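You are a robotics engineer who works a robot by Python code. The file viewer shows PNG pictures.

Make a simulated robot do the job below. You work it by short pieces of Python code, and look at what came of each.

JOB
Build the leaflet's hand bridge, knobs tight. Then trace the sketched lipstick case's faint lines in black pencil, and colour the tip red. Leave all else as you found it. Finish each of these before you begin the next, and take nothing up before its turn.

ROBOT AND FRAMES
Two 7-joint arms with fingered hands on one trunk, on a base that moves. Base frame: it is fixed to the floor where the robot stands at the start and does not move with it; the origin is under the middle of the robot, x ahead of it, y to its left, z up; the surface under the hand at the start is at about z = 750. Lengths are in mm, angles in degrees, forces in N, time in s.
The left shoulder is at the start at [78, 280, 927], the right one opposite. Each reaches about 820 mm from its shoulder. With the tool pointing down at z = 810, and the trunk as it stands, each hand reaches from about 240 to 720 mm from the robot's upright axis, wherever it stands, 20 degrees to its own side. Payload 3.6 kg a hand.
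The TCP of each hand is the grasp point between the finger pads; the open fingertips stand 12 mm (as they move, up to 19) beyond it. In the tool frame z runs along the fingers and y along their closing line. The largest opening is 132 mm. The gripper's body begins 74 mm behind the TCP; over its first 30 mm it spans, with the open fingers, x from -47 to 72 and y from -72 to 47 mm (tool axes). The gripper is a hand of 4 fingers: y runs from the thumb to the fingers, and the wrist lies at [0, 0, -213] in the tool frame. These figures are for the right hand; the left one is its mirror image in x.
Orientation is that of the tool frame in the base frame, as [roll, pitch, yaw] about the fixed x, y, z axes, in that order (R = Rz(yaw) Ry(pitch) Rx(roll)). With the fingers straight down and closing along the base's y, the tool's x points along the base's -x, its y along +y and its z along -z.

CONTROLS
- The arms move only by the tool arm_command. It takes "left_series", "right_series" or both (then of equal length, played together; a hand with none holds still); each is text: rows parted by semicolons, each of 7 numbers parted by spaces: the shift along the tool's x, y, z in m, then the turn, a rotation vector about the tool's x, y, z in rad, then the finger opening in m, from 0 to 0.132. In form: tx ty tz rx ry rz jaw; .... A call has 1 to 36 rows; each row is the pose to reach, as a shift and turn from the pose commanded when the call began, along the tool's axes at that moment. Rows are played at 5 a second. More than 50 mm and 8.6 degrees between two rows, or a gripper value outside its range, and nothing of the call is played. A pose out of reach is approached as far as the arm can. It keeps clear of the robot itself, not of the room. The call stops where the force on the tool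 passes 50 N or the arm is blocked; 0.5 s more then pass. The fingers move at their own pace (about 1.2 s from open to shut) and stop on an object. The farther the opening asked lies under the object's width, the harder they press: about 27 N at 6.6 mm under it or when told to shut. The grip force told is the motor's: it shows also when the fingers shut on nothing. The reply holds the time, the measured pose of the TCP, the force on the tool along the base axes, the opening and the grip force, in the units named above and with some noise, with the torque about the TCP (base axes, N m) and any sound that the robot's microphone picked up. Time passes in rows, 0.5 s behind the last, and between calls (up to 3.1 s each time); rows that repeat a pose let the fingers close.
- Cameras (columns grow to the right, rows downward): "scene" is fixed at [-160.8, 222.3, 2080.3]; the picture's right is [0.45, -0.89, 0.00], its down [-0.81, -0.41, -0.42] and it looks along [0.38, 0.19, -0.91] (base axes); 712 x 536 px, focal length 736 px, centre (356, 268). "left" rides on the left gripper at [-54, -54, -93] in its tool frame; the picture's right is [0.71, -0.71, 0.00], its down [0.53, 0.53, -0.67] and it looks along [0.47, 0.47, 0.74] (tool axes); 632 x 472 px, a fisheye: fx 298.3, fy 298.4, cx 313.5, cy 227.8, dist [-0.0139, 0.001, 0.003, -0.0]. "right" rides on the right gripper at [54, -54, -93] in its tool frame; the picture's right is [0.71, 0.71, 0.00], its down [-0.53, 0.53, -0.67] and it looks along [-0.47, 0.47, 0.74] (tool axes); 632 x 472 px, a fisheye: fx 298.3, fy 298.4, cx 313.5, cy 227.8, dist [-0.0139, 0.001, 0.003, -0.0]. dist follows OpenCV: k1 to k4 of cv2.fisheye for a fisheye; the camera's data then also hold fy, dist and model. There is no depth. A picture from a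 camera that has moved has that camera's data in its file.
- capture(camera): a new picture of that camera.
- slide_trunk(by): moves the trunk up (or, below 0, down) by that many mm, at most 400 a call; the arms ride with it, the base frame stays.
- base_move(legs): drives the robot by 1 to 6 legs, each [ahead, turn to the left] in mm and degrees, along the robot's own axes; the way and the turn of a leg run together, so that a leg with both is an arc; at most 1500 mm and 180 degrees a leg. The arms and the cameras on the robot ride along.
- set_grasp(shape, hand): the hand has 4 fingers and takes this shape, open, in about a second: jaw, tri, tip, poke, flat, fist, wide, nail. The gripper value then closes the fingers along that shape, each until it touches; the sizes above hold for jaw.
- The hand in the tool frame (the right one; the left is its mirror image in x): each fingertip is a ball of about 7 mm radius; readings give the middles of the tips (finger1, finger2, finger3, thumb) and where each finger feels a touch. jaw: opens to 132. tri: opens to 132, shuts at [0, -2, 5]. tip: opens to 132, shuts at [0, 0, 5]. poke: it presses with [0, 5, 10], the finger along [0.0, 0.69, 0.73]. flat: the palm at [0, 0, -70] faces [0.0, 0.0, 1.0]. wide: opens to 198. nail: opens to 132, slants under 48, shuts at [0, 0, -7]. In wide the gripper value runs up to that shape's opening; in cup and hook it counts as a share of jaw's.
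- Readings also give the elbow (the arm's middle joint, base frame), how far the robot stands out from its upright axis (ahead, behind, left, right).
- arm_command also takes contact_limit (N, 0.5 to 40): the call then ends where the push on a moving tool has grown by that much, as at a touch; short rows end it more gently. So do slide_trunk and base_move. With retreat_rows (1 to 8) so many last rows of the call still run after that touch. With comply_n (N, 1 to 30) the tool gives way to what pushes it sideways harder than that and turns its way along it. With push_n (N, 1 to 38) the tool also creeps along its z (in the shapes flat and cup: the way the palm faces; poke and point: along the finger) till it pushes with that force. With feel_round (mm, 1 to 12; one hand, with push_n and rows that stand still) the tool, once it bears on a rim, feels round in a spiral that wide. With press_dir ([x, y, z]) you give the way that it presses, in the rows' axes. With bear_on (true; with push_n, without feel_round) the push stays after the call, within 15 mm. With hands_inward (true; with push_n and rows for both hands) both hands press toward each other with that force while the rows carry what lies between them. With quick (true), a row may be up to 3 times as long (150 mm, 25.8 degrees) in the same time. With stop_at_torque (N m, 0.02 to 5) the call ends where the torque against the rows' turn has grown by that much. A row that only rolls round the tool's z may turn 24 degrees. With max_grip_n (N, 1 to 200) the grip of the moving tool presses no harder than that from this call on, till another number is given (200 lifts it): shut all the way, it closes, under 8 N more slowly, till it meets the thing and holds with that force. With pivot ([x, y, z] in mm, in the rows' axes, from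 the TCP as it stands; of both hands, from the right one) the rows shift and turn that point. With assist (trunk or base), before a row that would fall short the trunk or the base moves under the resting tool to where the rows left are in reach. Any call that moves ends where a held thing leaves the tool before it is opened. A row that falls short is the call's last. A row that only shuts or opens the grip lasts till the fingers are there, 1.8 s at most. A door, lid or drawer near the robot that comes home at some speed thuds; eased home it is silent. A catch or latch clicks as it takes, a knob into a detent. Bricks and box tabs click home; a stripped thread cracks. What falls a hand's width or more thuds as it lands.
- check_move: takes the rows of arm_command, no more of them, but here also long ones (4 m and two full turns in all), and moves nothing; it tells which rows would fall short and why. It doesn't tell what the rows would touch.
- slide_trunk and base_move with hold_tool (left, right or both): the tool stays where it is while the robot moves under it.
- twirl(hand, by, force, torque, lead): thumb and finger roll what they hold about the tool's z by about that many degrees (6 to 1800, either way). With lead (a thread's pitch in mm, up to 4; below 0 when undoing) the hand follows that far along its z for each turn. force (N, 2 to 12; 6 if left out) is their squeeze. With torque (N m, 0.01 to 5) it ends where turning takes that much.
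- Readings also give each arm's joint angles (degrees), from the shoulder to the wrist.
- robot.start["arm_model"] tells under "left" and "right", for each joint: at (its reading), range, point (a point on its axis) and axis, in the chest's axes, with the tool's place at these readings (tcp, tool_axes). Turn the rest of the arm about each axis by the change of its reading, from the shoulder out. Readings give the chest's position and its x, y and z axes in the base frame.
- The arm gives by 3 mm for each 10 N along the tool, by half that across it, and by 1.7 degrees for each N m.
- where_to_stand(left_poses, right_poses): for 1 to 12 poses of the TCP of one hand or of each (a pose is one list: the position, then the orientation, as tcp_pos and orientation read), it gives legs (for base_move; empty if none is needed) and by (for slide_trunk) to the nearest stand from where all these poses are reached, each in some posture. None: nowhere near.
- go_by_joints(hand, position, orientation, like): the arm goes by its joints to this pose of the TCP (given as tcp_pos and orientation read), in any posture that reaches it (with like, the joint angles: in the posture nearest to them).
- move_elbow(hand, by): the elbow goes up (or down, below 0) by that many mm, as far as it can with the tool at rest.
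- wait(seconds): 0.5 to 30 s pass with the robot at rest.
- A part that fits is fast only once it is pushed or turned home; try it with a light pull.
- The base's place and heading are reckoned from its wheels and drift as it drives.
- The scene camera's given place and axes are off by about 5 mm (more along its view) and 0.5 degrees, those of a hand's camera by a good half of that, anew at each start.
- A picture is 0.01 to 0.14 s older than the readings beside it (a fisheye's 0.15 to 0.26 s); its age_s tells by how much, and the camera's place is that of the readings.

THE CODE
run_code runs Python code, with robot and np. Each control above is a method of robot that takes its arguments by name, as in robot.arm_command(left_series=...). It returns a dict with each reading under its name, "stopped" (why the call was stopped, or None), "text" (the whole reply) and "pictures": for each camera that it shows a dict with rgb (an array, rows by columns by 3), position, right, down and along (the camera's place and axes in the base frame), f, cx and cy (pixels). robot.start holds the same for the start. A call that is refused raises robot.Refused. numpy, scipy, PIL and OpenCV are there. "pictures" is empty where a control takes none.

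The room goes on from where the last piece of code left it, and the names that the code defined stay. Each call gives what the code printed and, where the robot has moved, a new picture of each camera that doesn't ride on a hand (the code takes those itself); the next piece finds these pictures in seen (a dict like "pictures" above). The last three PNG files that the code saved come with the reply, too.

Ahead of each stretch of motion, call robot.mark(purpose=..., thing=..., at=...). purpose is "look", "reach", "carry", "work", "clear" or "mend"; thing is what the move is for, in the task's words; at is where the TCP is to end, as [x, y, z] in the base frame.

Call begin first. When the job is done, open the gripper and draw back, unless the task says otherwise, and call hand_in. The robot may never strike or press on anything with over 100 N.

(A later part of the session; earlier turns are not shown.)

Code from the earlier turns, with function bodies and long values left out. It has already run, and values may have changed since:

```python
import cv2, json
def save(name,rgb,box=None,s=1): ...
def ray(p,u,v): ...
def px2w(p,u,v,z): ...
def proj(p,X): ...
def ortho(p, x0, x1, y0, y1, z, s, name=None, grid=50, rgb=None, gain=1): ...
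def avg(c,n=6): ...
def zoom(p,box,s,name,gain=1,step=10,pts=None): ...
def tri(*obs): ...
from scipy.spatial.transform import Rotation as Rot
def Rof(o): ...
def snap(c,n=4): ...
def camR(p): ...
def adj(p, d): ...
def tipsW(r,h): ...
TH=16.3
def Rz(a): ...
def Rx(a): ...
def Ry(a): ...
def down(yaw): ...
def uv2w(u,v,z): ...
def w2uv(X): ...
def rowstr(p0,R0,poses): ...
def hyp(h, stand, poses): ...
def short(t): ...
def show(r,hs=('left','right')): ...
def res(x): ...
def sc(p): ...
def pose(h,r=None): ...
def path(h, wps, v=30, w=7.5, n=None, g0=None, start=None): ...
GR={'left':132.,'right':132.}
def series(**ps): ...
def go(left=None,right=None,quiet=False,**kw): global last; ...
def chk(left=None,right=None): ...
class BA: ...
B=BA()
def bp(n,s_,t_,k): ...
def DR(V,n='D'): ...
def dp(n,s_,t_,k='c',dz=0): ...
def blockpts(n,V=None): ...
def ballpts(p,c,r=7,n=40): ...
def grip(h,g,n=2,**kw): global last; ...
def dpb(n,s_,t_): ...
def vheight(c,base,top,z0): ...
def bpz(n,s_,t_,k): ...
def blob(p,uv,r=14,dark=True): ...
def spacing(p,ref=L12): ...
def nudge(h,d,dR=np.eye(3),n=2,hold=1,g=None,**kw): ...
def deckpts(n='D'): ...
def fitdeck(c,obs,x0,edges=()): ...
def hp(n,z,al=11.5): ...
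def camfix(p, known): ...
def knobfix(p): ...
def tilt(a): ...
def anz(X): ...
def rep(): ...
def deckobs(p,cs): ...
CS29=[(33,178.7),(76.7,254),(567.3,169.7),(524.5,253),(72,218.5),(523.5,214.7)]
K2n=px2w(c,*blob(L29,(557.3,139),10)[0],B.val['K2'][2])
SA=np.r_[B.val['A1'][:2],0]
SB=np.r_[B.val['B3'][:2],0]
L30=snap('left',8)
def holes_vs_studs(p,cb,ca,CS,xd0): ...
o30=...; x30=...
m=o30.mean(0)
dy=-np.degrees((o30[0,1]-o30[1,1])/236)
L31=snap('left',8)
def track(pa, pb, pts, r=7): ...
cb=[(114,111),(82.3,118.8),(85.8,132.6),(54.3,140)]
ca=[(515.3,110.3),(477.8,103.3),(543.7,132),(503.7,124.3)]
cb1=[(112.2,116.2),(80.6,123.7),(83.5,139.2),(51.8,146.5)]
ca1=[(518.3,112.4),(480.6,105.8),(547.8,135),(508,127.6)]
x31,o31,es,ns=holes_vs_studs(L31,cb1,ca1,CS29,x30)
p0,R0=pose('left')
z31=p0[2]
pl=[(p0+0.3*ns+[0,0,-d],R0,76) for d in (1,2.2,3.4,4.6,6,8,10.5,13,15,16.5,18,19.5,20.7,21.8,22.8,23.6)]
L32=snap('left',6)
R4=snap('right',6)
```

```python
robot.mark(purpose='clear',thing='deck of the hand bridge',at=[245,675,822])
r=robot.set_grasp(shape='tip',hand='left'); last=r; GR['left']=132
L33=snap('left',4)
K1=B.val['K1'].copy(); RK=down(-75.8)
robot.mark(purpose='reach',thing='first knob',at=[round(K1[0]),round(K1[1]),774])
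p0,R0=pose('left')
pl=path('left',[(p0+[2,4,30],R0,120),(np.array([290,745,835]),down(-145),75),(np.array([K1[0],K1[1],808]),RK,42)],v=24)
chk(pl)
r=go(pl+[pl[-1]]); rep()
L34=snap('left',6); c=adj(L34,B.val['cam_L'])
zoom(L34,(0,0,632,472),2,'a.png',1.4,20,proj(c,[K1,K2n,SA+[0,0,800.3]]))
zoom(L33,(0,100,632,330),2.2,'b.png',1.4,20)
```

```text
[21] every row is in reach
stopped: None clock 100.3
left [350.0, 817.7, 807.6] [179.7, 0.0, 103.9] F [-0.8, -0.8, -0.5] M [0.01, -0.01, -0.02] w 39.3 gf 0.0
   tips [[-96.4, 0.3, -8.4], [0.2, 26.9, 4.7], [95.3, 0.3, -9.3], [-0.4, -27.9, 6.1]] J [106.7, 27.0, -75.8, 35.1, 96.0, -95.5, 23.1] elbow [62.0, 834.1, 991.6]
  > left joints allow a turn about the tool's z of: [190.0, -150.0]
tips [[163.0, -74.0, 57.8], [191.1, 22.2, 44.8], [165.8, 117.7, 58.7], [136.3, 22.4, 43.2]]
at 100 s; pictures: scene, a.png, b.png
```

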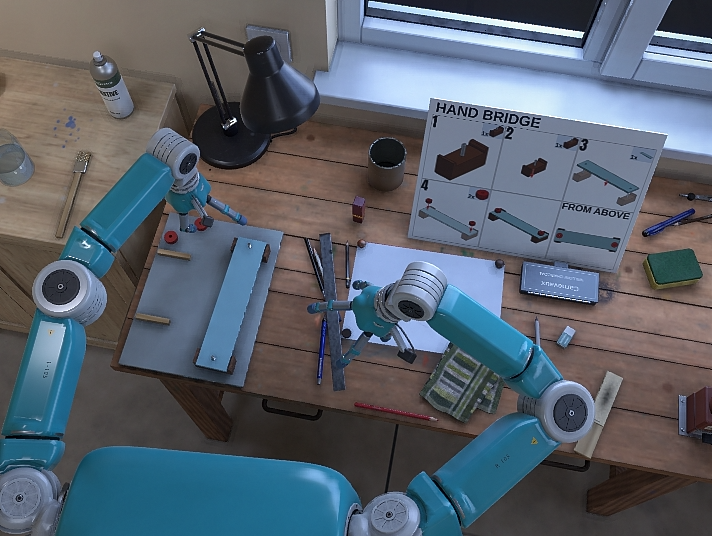

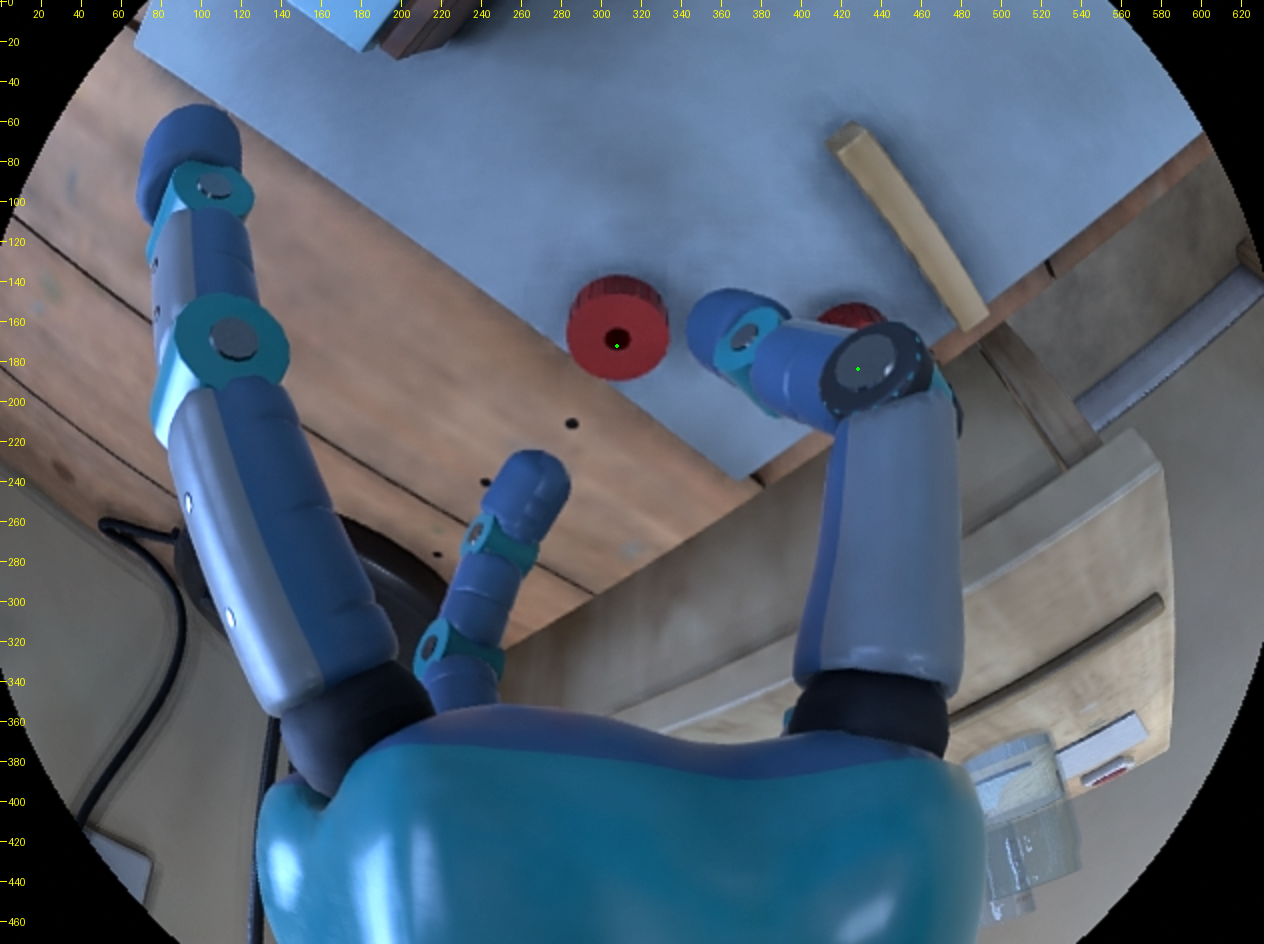

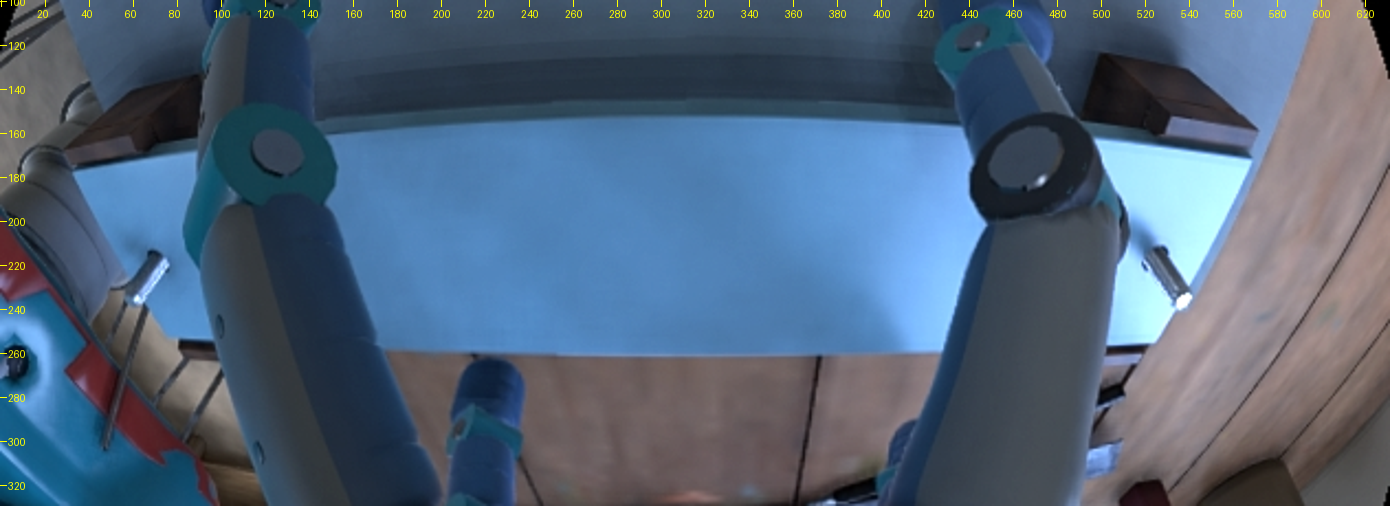

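```python
TN={'left':np.array([-54,-54,-92.6]),'right':np.array([54,-54,-92.6])}
def RN(h):
    s=-1 if h=='left' else 1
    al=np.array([-s*0.4725,0.4725,0.744]); al/=np.linalg.norm(al); ri=np.array([1,s,0])/np.sqrt(2); return np.stack([ri,np.cross(al,ri),al],1)
def toolof(p):
    h=p['cam']; Rt=camR(p)@RN(h).T; return np.array(p['position'])-Rt@TN[h],Rt
print(toolof(L34)[0],pose('left')[0],np.degrees(Rot.from_matrix(toolof(L34)[1].T@pose('left')[1]).as_rotvec()))
c=adj(L34,B.val['cam_L']); kp=px2w(c,*blob(L34,(308,169.3),11)[0],772.2); print(kp)
d=kp-toolof(L34)[0]; p0,R0=pose('left'); tg=np.r_[p0[:2]+d[:2],774.6]
pl=path('left',[(tg+[0,0,12],RK,40),(tg,RK,40)],v=10)
r=go(pl+[pl[-1]],contact_limit=5); rep()
L35=snap('left',4); c=adj(L35,B.val['cam_L']); print('knob in tool',toolof(L35)[1].T@(px2w(c,*blob(L35,proj(c,kp),14)[0],772.2)-toolof(L35)[0]))
zoom(L35,(200,100,440,320),5,'a.png',1.4,10)
```

```text
[349.72 817.21 807.7 ] [350.  817.7 807.6] [-0.05 -0.07  0.17]
[349.5  815.26 772.2 ]
stopped: None clock 102.2
left [350.2, 815.9, 774.7] [-179.8, 0.2, 104.4] F [0.9, 0.6, -0.6] M [-0.01, 0.01, 0.01] w 38.6 gf 0.0
   tips [[-96.4, 0.3, -8.4], [0.2, 26.9, 4.7], [95.3, 0.3, -9.3], [-0.1, -27.5, 6.1]] J [103.5, 26.5, -75.7, 36.5, 94.7, -92.9, 24.3] elbow [59.2, 834.8, 973.0]
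  > left joints allow a turn about the tool's z of: [190.0, -150.0]
tips [[163.7, -75.7, 25.2], [190.8, 20.7, 11.7], [164.8, 116.0, 25.5], [136.4, 20.7, 10.5]]
knob in tool [ 0.24 -1.24  1.92]
at 102 s; pictures: scene, a.png
```

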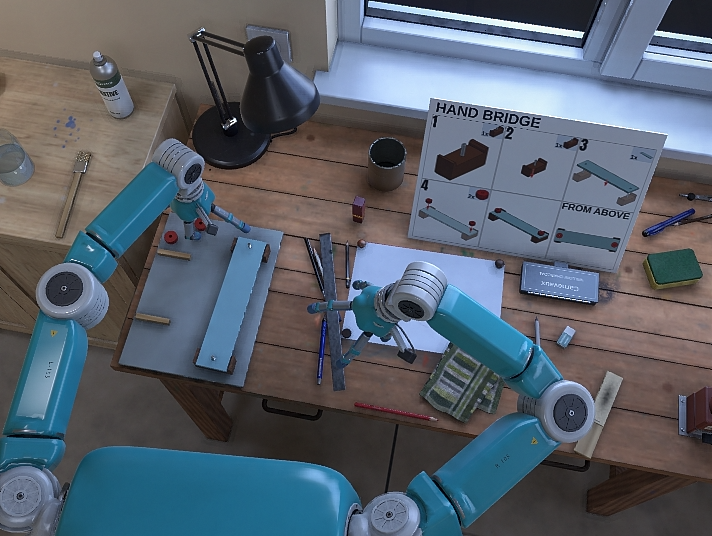

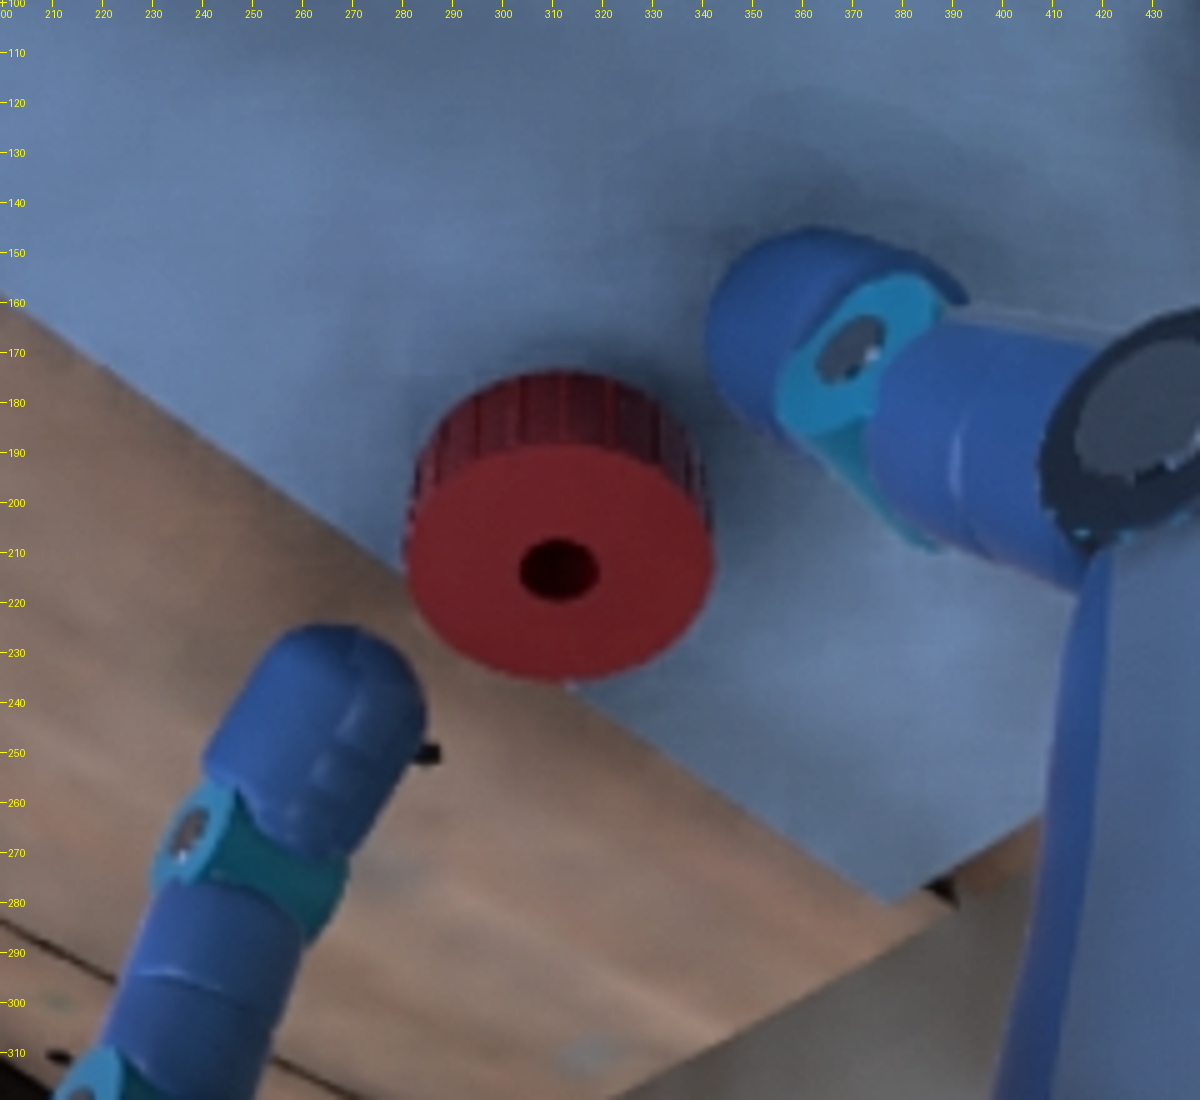

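```python
r=grip('left',16,2,max_grip_n=9); rep()
L36=snap('left',6); c=adj(L36,B.val['cam_L']); hb=blob(L36,(311,213),14); print(hb)
kin=toolof(L36)[1].T@(px2w(c,*hb[0],772.2)-toolof(L36)[0]); print('knob top in tool',kin)
zoom(L36,(200,100,440,320),5,'a.png',1.4,10)
c=adj(L33,B.val['cam_L']); 
print('studs from L33',px2w(c,*blob(L33,(537,236),5,False)[0],800.4),SA)
RH=Rz(TH)@Rx(32)@down(0)
holdN=SB+62*es+[0,0,785.6]
print(short(robot.check_move(right_series=rowstr(*pose('right'),[(holdN+[0,0,40],RH,0),(holdN+[0,0,8],RH,0),(SA-62*es+[0,0,795],RH,0)]))['text']))
```

```text
stopped: None clock 103.9
left [350.1, 815.5, 774.3] [-179.8, 0.1, 104.4] F [-0.6, -0.3, -0.6] M [-0.03, 0.04, -0.01] w 25.4 gf 9.2
   tips [[-85.3, 0.0, 0.6], [-0.8, 15.9, 3.8], [85.0, 0.1, -0.2], [-0.2, -16.1, 4.1]] J [103.5, 26.5, -75.7, 36.7, 94.7, -92.9, 24.4] elbow [59.2, 834.8, 973.0]
  > left joints allow a turn about the tool's z of: [190.0, -150.0]
tips [[163.2, -65.0, 15.6], [179.6, 19.4, 12.2], [164.3, 105.3, 16.2], [147.6, 20.2, 12.1]]
touch [[175.38  20.1   12.16]]
touch [[151.99  21.03  12.54]]
(array([310.39, 216.23]), 12.957735697428385, 16.199947357177734)
knob top in tool [ 0.75 -0.22  1.52]
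studs from L33 [343.67 695.64 800.4 ] [343.36 694.86   0.  ]
every row is in reach
at 104 s; pictures: scene, a.png
```

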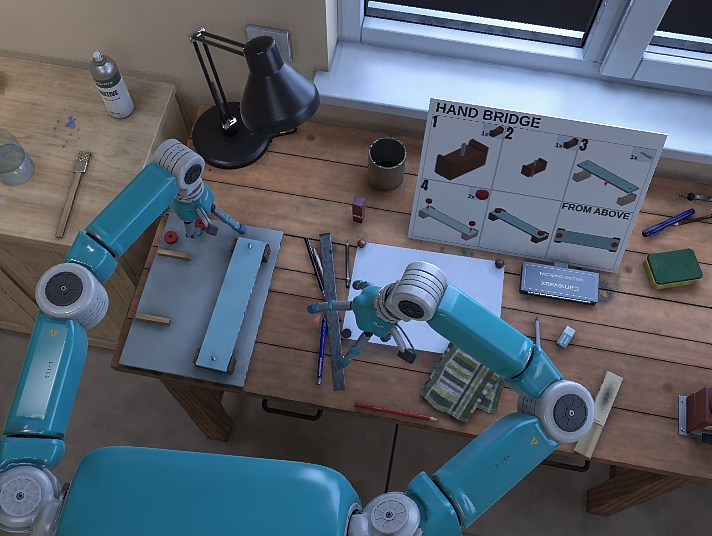

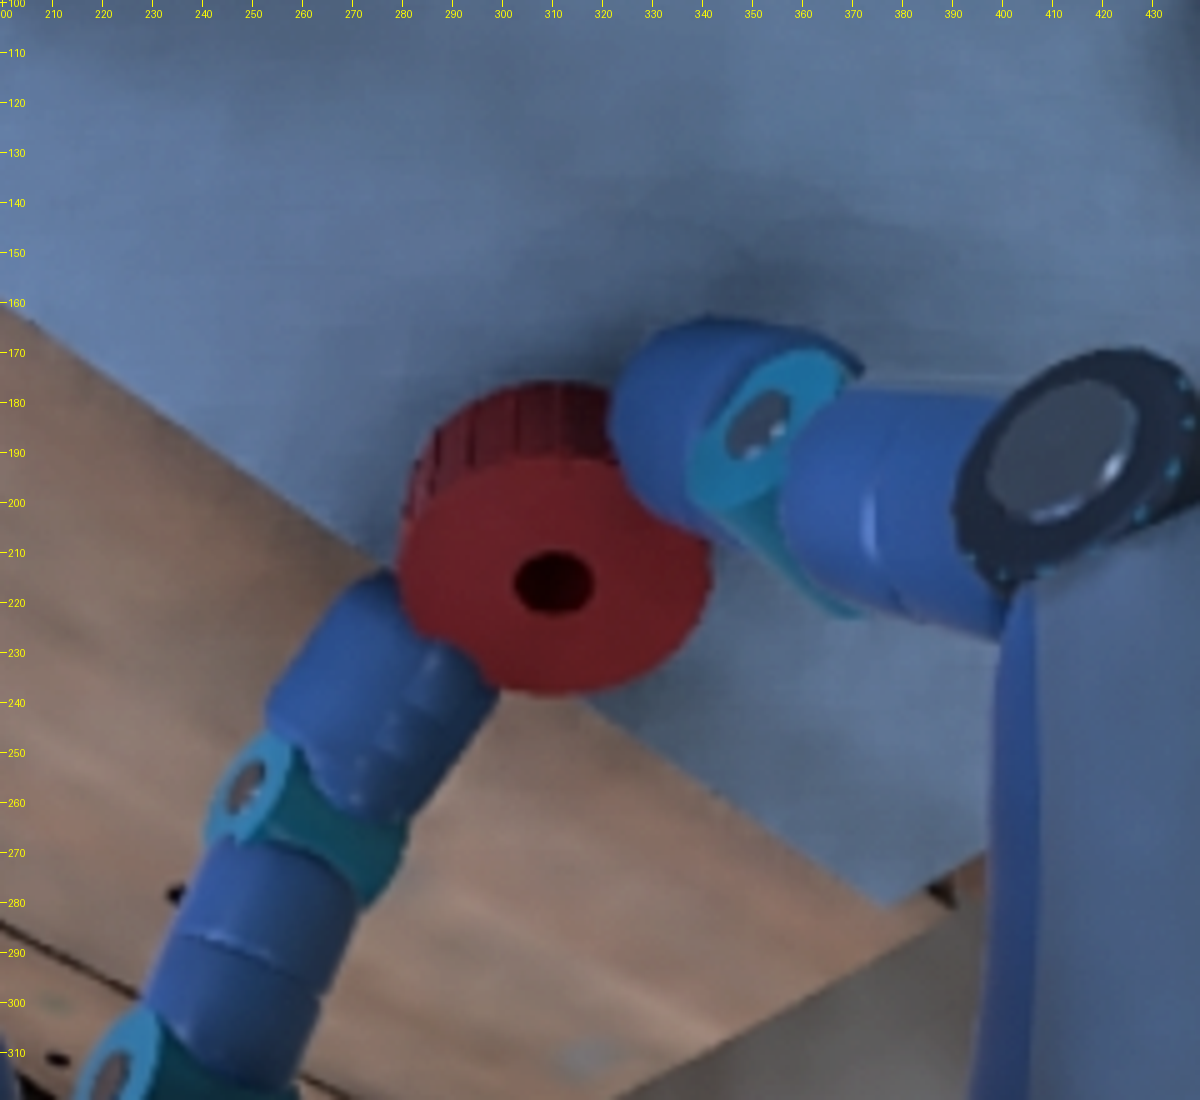

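```python
SA2=np.array([343.7,695.8,0]); SB2=SB+np.array([0.4,1.0,0])
p0,R0=pose('left'); off=p0-toolof(L36)[0]
tg=SA2+[0,0,774.3+42.1+20]-np.r_[(R0@kin)[:2],0]
robot.mark(purpose='carry',thing='first knob',at=(tg-[0,0,22]).round().tolist())
pl=path('left',[(p0+[0,-3,18],R0,16),(p0+[-4,-50,56],R0,16),(tg,R0,16)],v=13)
hN=SB2+62*es+3*ns
pr=path('right',[(np.array([215,545,870]),RH,45),(hN+[0,0,816],RH,0)],n=len(pl))
chk(pl,pr)
r=go(pl,pr); print(r['right_fingertips'])
L37=snap('left',6); zoom(L37,(0,0,632,472),2,'a.png',1.4,20)
```

```text
[13, 13] every row is in reach
stopped: None clock 107.0
left [343.1, 693.9, 834.7] [-179.8, 0.1, 104.4] F [0.6, 1.2, -0.2] M [0.01, 0.01, -0.04] w 25.4 gf 9.3
   tips [[-83.0, 0.3, 1.5], [-0.8, 15.9, 3.8], [77.4, 0.2, 4.3], [-0.2, -16.1, 4.1]] J [111.7, 19.4, -74.0, 41.5, 97.9, -97.6, 38.9] elbow [68.7, 786.7, 1006.3]
right [175.0, 656.3, 815.8] [148.1, 0.1, -163.9] F [0.0, 0.6, -0.3] M [0.0, 0.0, 0.01] w 0.0 gf 16.1
   tips [[7.9, 0.2, 5.9], [0.2, 8.3, 6.0], [-7.9, -0.5, 6.5], [0.4, -6.9, 6.1]] J [89.2, 31.4, -54.4, 105.0, 84.5, -75.5, 5.2] elbow [280.8, 276.1, 911.5]
  > left joints allow a turn about the tool's z of: [210.0, -130.0]
  > right joints allow a turn about the tool's z of: [170.0, -170.0]
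[[7.9, 0.2, 5.9], [0.2, 8.3, 6.0], [-7.9, -0.5, 6.5], [0.4, -6.9, 6.1]]
at 107 s; pictures: scene, a.png
```

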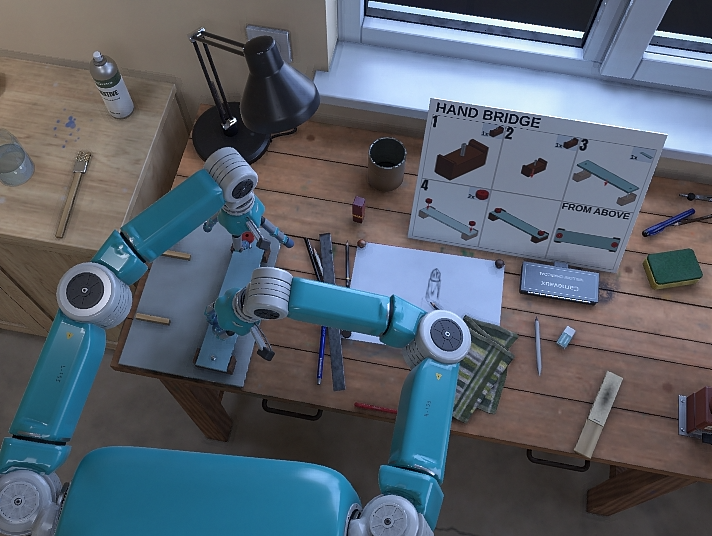

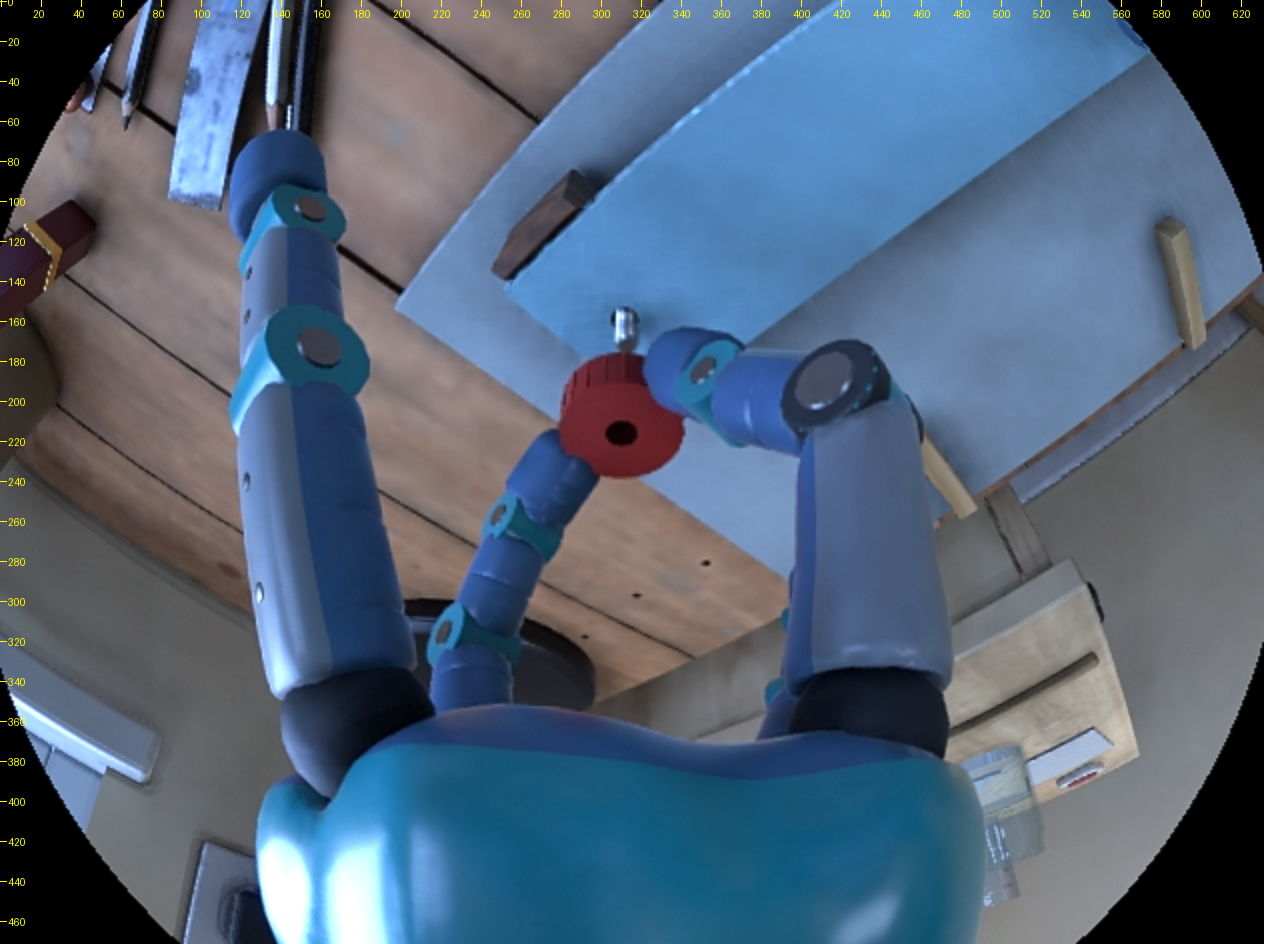

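```python
def pressdir(h,d=(0,0,-1)): return (pose(h)[1].T@np.array(d,float)).round(4).tolist()
robot.mark(purpose='work',thing='hold the hand bridge down',at=(hN+[0,0,802]).round().tolist())
p0,R0=pose('right')
r=go(right=path('right',[(p0+[0,0,-20],R0,0)],v=3),contact_limit=3,quiet=True); print(r['stopped'],r['right_tcp_pos'])
p0,R0=pose('right')
r=go(right=[(p0,R0,0)]*5,push_n=7,press_dir=pressdir('right'),bear_on=True); print(r.get('right_touch'))
L38=snap('left',8); R5=snap('right',5)
zoom(L38,(235,75,395,245),7,'a.png',1.4,5)
zoom(R5,(0,0,632,472),2,'b.png',1.3,20)
```

```text
stopped in row 8 (right hand): the force on the tool changed by as much as was asked; the commanded pose now lies on the row's line, as far along as the tool got [175.1, 657.0, 800.9]
stopped: None clock 110.4
right [175.0, 657.0, 800.7] [147.7, 0.2, -163.8] F [0.5, -0.6, 6.4] M [0.05, -0.03, 0.02] w 0.0 gf 27.1
   tips [[5.7, 0.9, 5.4], [0.1, 5.1, 3.9], [-6.5, -0.3, 4.5], [0.4, -3.3, 3.9]] J [88.3, 31.7, -56.3, 105.2, 83.4, -73.2, 4.8] elbow [278.1, 275.8, 909.4]
  > right joints allow a turn about the tool's z of: [170.0, -170.0]
None
at 110 s; pictures: scene, a.png, b.png
```

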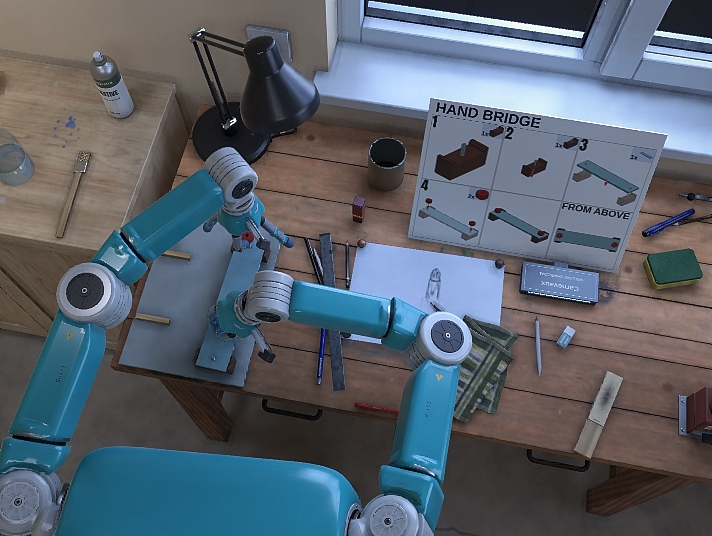

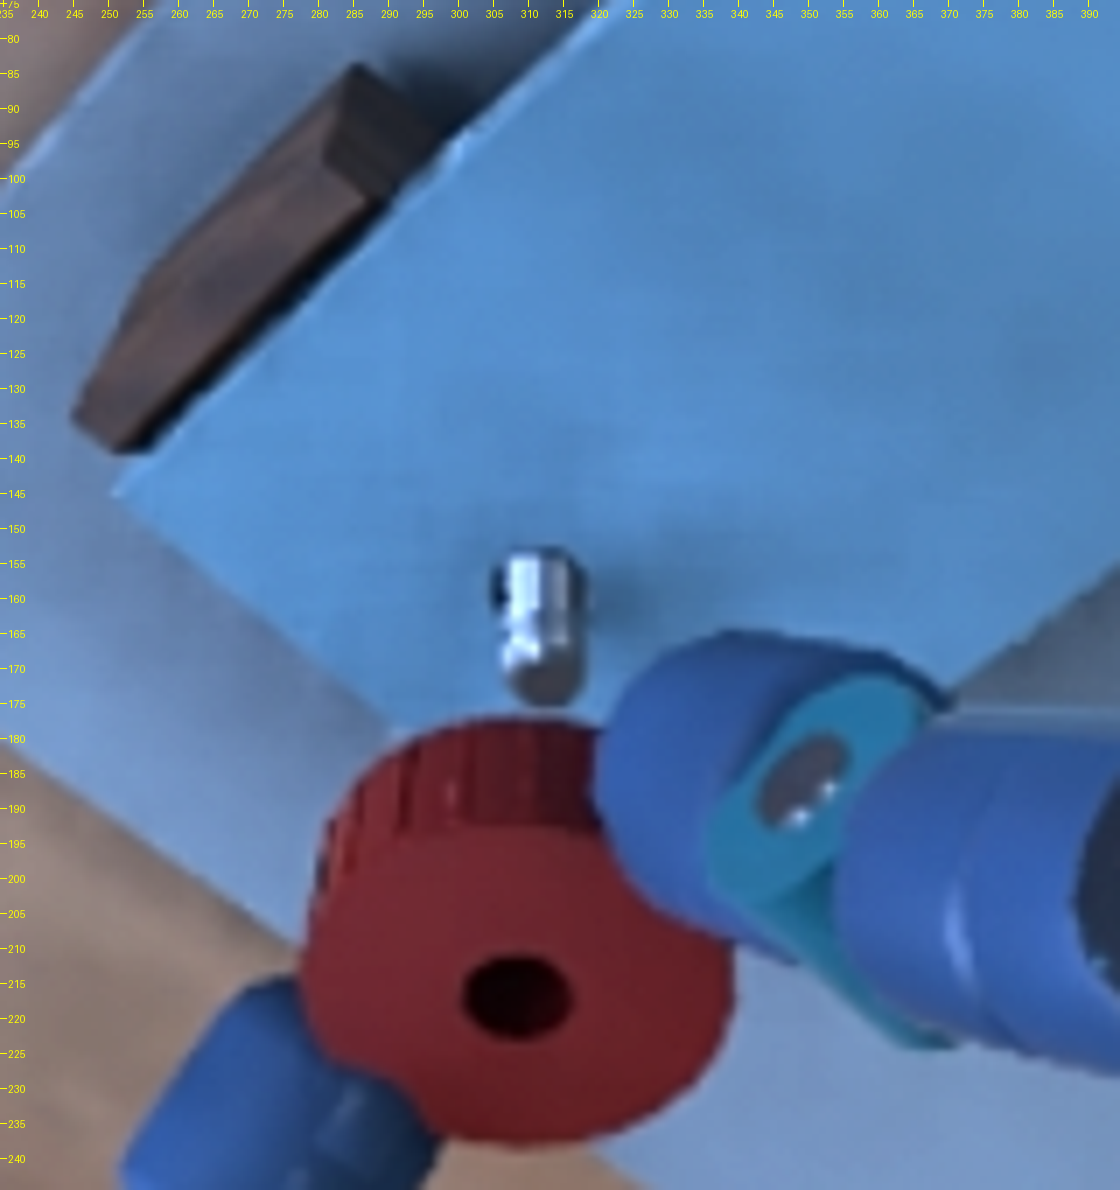

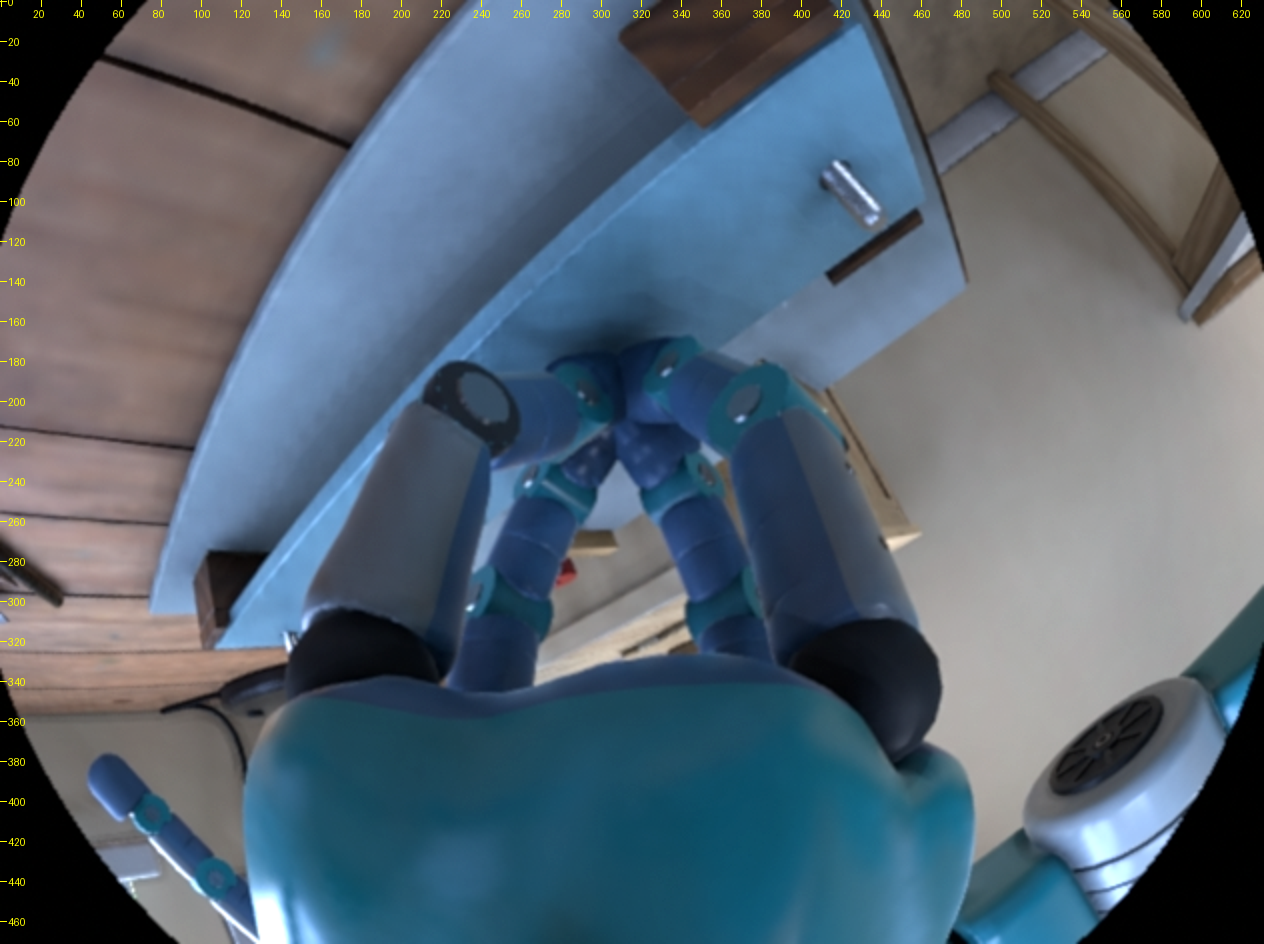

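```python
def knob_now(p,uv=(309,217)):
    c=adj(p,B.val['cam_L']); T,Rt=toolof(p); hb=blob(p,uv,14)[0]
    return px2w(c,*hb,T[2]-1.52),c,hb
kn,c38,hb=knob_now(L38); stud=px2w(c38,312.3,171.4,800.3); print(kn,stud,hb,'offset',stud-kn, 'base',px2w(c38,311.7,158,785.6))
feat=[(285.6,83.3),(244.3,134),(250.3,145)]
Xf=[px2w(c38,*feat[0],758.2),px2w(c38,*feat[1],787.3),px2w(c38,*feat[2],785.6)]
d=stud-kn; p0,R0=pose('left'); gap=kn[2]-14-800.3; print('gap',gap)
robot.mark(purpose='carry',thing='first knob',at=(p0+[d[0],d[1],-gap-2]).round().tolist())
pl=path('left',[(p0+[d[0],d[1],-(gap-2.5)*0.6],R0,16),(p0+[d[0],d[1],-(gap-2.5)],R0,16)],v=4)
r=go(pl+[pl[-1]]*2)
L39=snap('left',8); kn,c39,hb=knob_now(L39)
zoom(L39,(235,75,395,245),7,'a.png',1.4,5,proj(c39,Xf+[np.r_[stud[:2],785.6]]))
```

```text
[343.71 695.49 832.1 ] [341.05 693.8  800.3 ] [308.39 217.08] offset [ -2.66  -1.69 -31.8 ] base [341.64 693.98 785.6 ]
gap 17.797923684911893
stopped: None clock 112.1
left [340.5, 693.8, 820.0] [-179.8, 0.1, 104.4] F [0.1, -0.4, -0.9] M [0.03, -0.02, -0.03] w 22.6 gf 8.5
   tips [[-83.0, 0.3, 1.5], [-0.6, 16.4, 3.6], [77.4, 0.2, 4.3], [0.0, -15.4, 4.0]] J [109.9, 20.5, -74.1, 45.2, 97.2, -96.2, 40.9] elbow [71.3, 797.5, 1001.1]
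  > left joints allow a turn about the tool's z of: [210.0, -130.0]
at 112 s; pictures: scene, a.png
```

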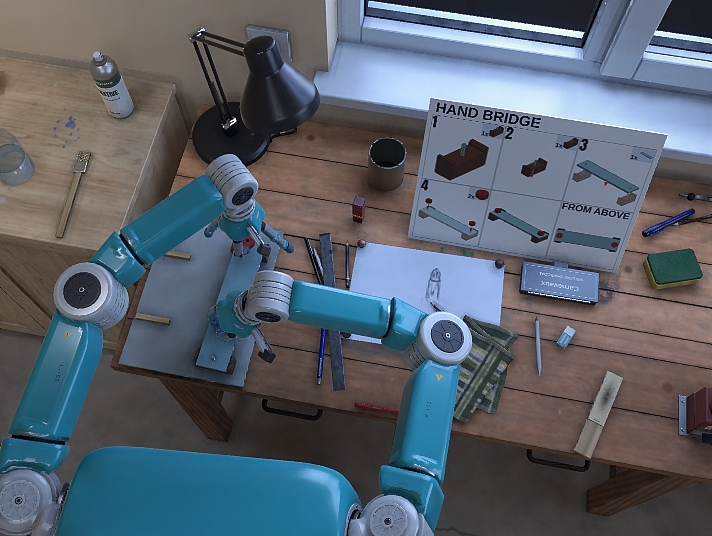

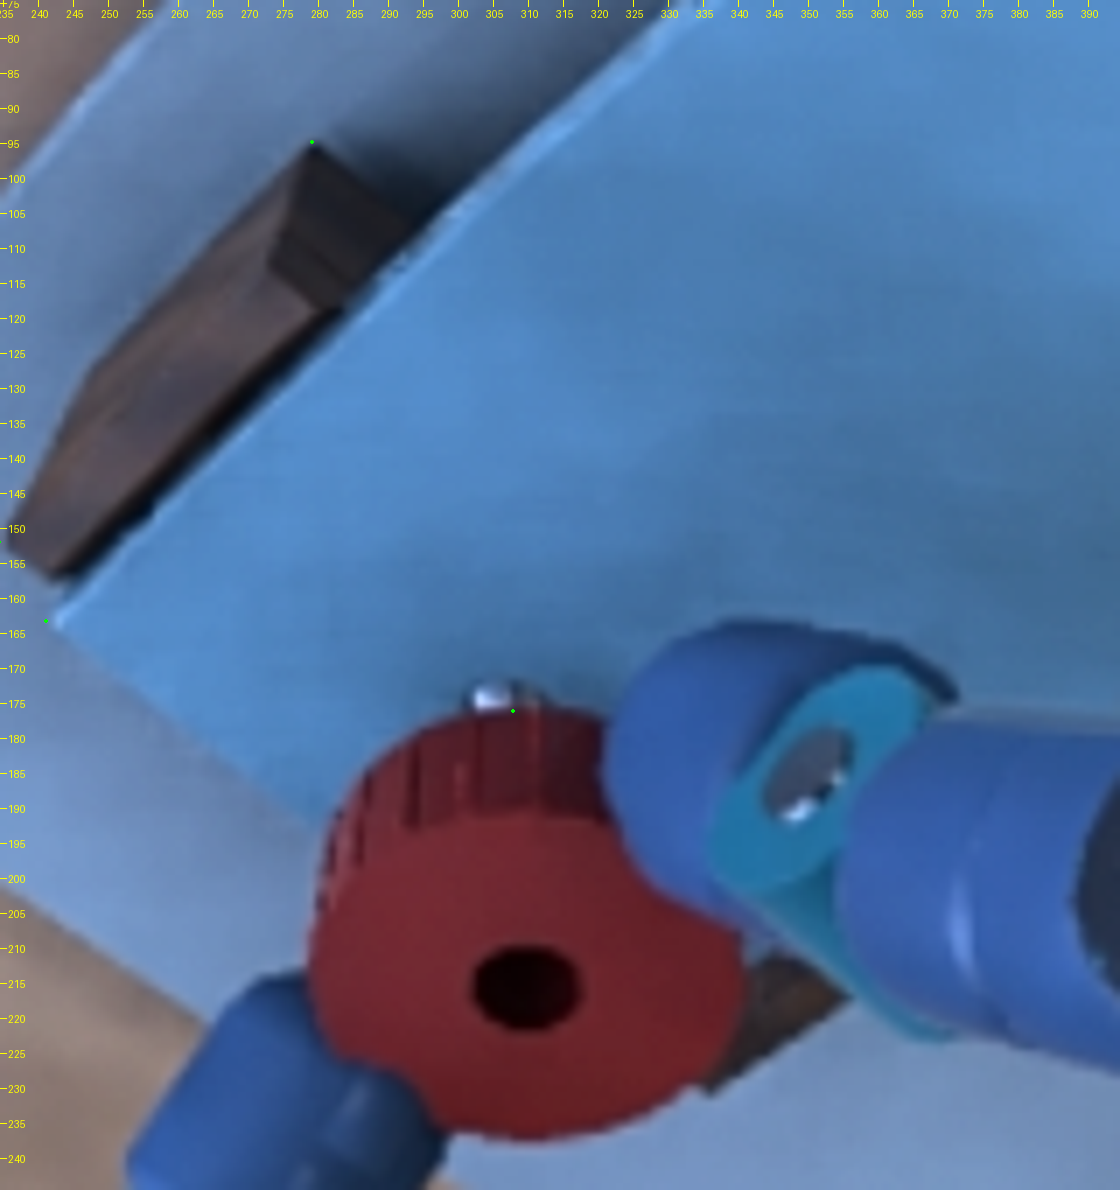

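```python
cf=camfix(L39,list(zip(Xf,[(279.2,94.8),(235,152),(241.7,163.7)])))
sh=cf['position']-c39['position']; kn2=kn+sh; print(hb,sh,kn2,stud-kn2,'gap',kn2[2]-14-800.3)
d=(stud-kn2)[:2]; p0,R0=pose('left'); zk0=p0[2]; gap=kn2[2]-14-800.3
pl=[(p0+[d[0],d[1],-0.5],R0,16),(p0+[d[0],d[1],-1.2],R0,16)]+[(p0+[d[0],d[1],-z],R0,16) for z in np.arange(2.2,gap+15,1.2)]
r=go(pl,contact_limit=2); print('down',zk0-pose('left')[0][2],'gap was',gap)
L40=snap('left',6); kn,c40,hb=knob_now(L40); print(kn,hb)
zoom(L40,(225,85,395,255),7,'a.png',1.4,5,proj(c40,Xf))
```

```text
[309.78 215.71] [ 0.14 -0.2   0.02] [339.66 693.71 817.24] [  1.4    0.09 -16.94] gap 2.9357352685019578
stopped: stopped in row 14 (left hand): the force on the tool changed by as much as was asked; the commanded pose now lies on the row's line, as far along as the tool got clock 115.4
left [341.6, 693.5, 806.8] [-179.9, 0.1, 104.4] F [0.6, 0.9, 0.7] M [0.01, -0.02, -0.01] w 22.6 gf 9.1
   tips [[-83.0, 0.3, 1.5], [-0.6, 16.4, 3.6], [77.4, 0.2, 4.3], [0.0, -15.4, 4.0]] J [108.7, 20.1, -74.1, 45.3, 96.5, -95.2, 40.9] elbow [72.7, 796.6, 991.6]
  > left joints allow a turn about the tool's z of: [210.0, -130.0]
  > stopped in row 14 (left hand): the force on the tool changed by as much as was asked; the commanded pose now lies on the row's line, as far along as the tool got
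down 13.200000000000045 gap was 2.9357352685019578
[340.88 693.86 805.24] [310.03 216.35]
at 115 s; pictures: scene, a.png
```

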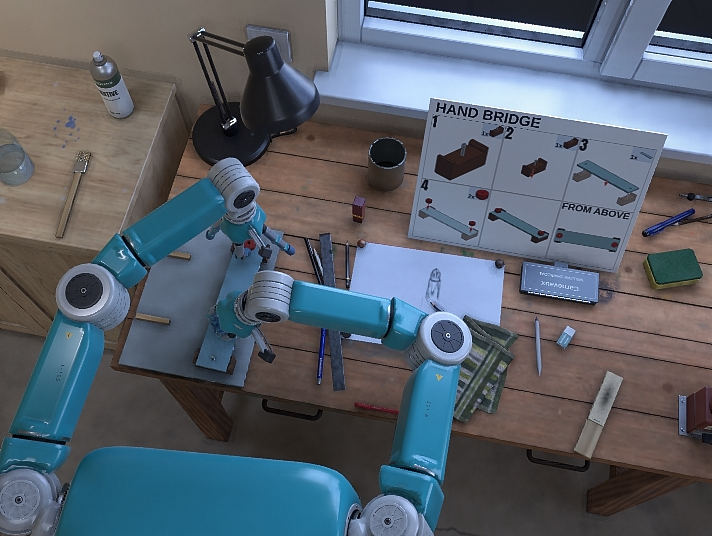

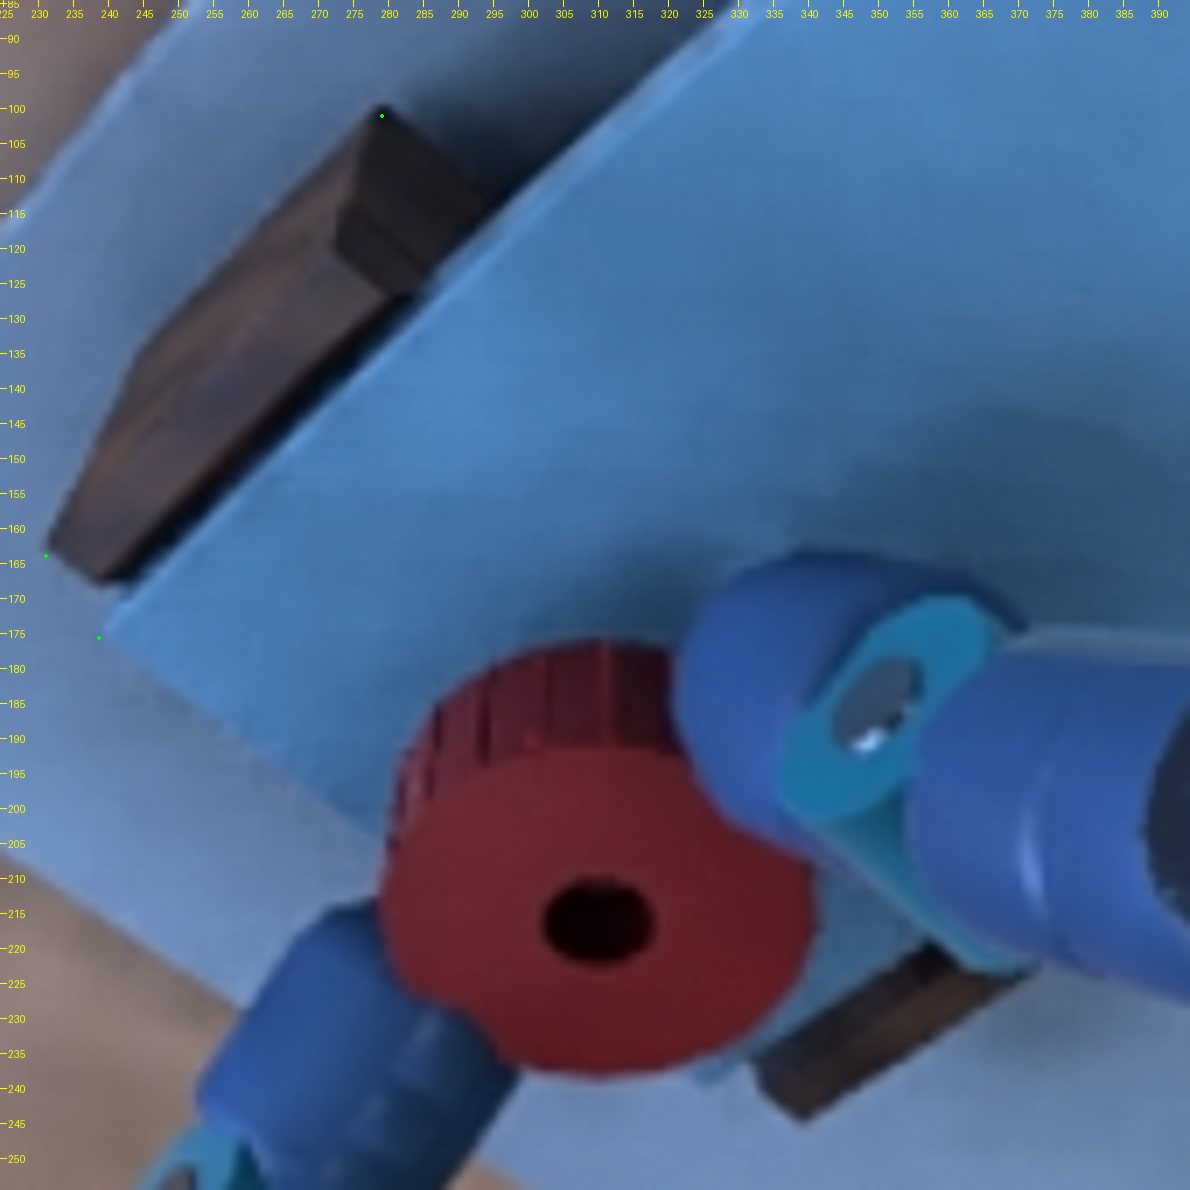

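```python
robot.mark(purpose='work',thing='screw the first knob tight',at=[342,694,802])
r=robot.twirl(hand='left',by=720,force=6,torque=0.15,lead=1.5); last=r; show(r); GR['left']=r['left_gripper_width']
L41=snap('left',6); c=adj(L41,B.val['cam_L'])
zoom(L41,(215,85,395,265),6.5,'a.png',1.4,5,proj(c,Xf))
```

```text
stopped: None clock 155.4
left [343.0, 693.5, 804.6] [179.7, -0.2, -76.0] F [0.4, 0.2, 0.2] M [-0.01, 0.01, 0.01] w 32.2 gf 0.2
   tips [[-93.7, -0.4, -8.1], [0.3, 23.4, 4.1], [95.8, 0.3, -9.0], [-0.9, -23.3, 5.2]] J [98.3, 12.9, -41.8, 44.2, 64.0, -108.6, -142.3] elbow [79.5, 780.1, 939.5]
right [174.8, 656.9, 800.7] [147.7, 0.2, -163.8] F [0.7, 0.4, 6.8] M [0.02, 0.03, 0.02] w 0.0 gf 26.3
   tips [[5.7, 0.9, 5.4], [0.1, 5.1, 3.9], [-6.5, -0.3, 4.5], [0.4, -3.3, 3.9]] J [88.3, 31.7, -56.4, 105.2, 83.3, -73.2, 4.8] elbow [278.1, 275.8, 909.4]
  > fingers rolled: 720.0
  > strokes: 5
at 155 s; pictures: scene, a.png
```

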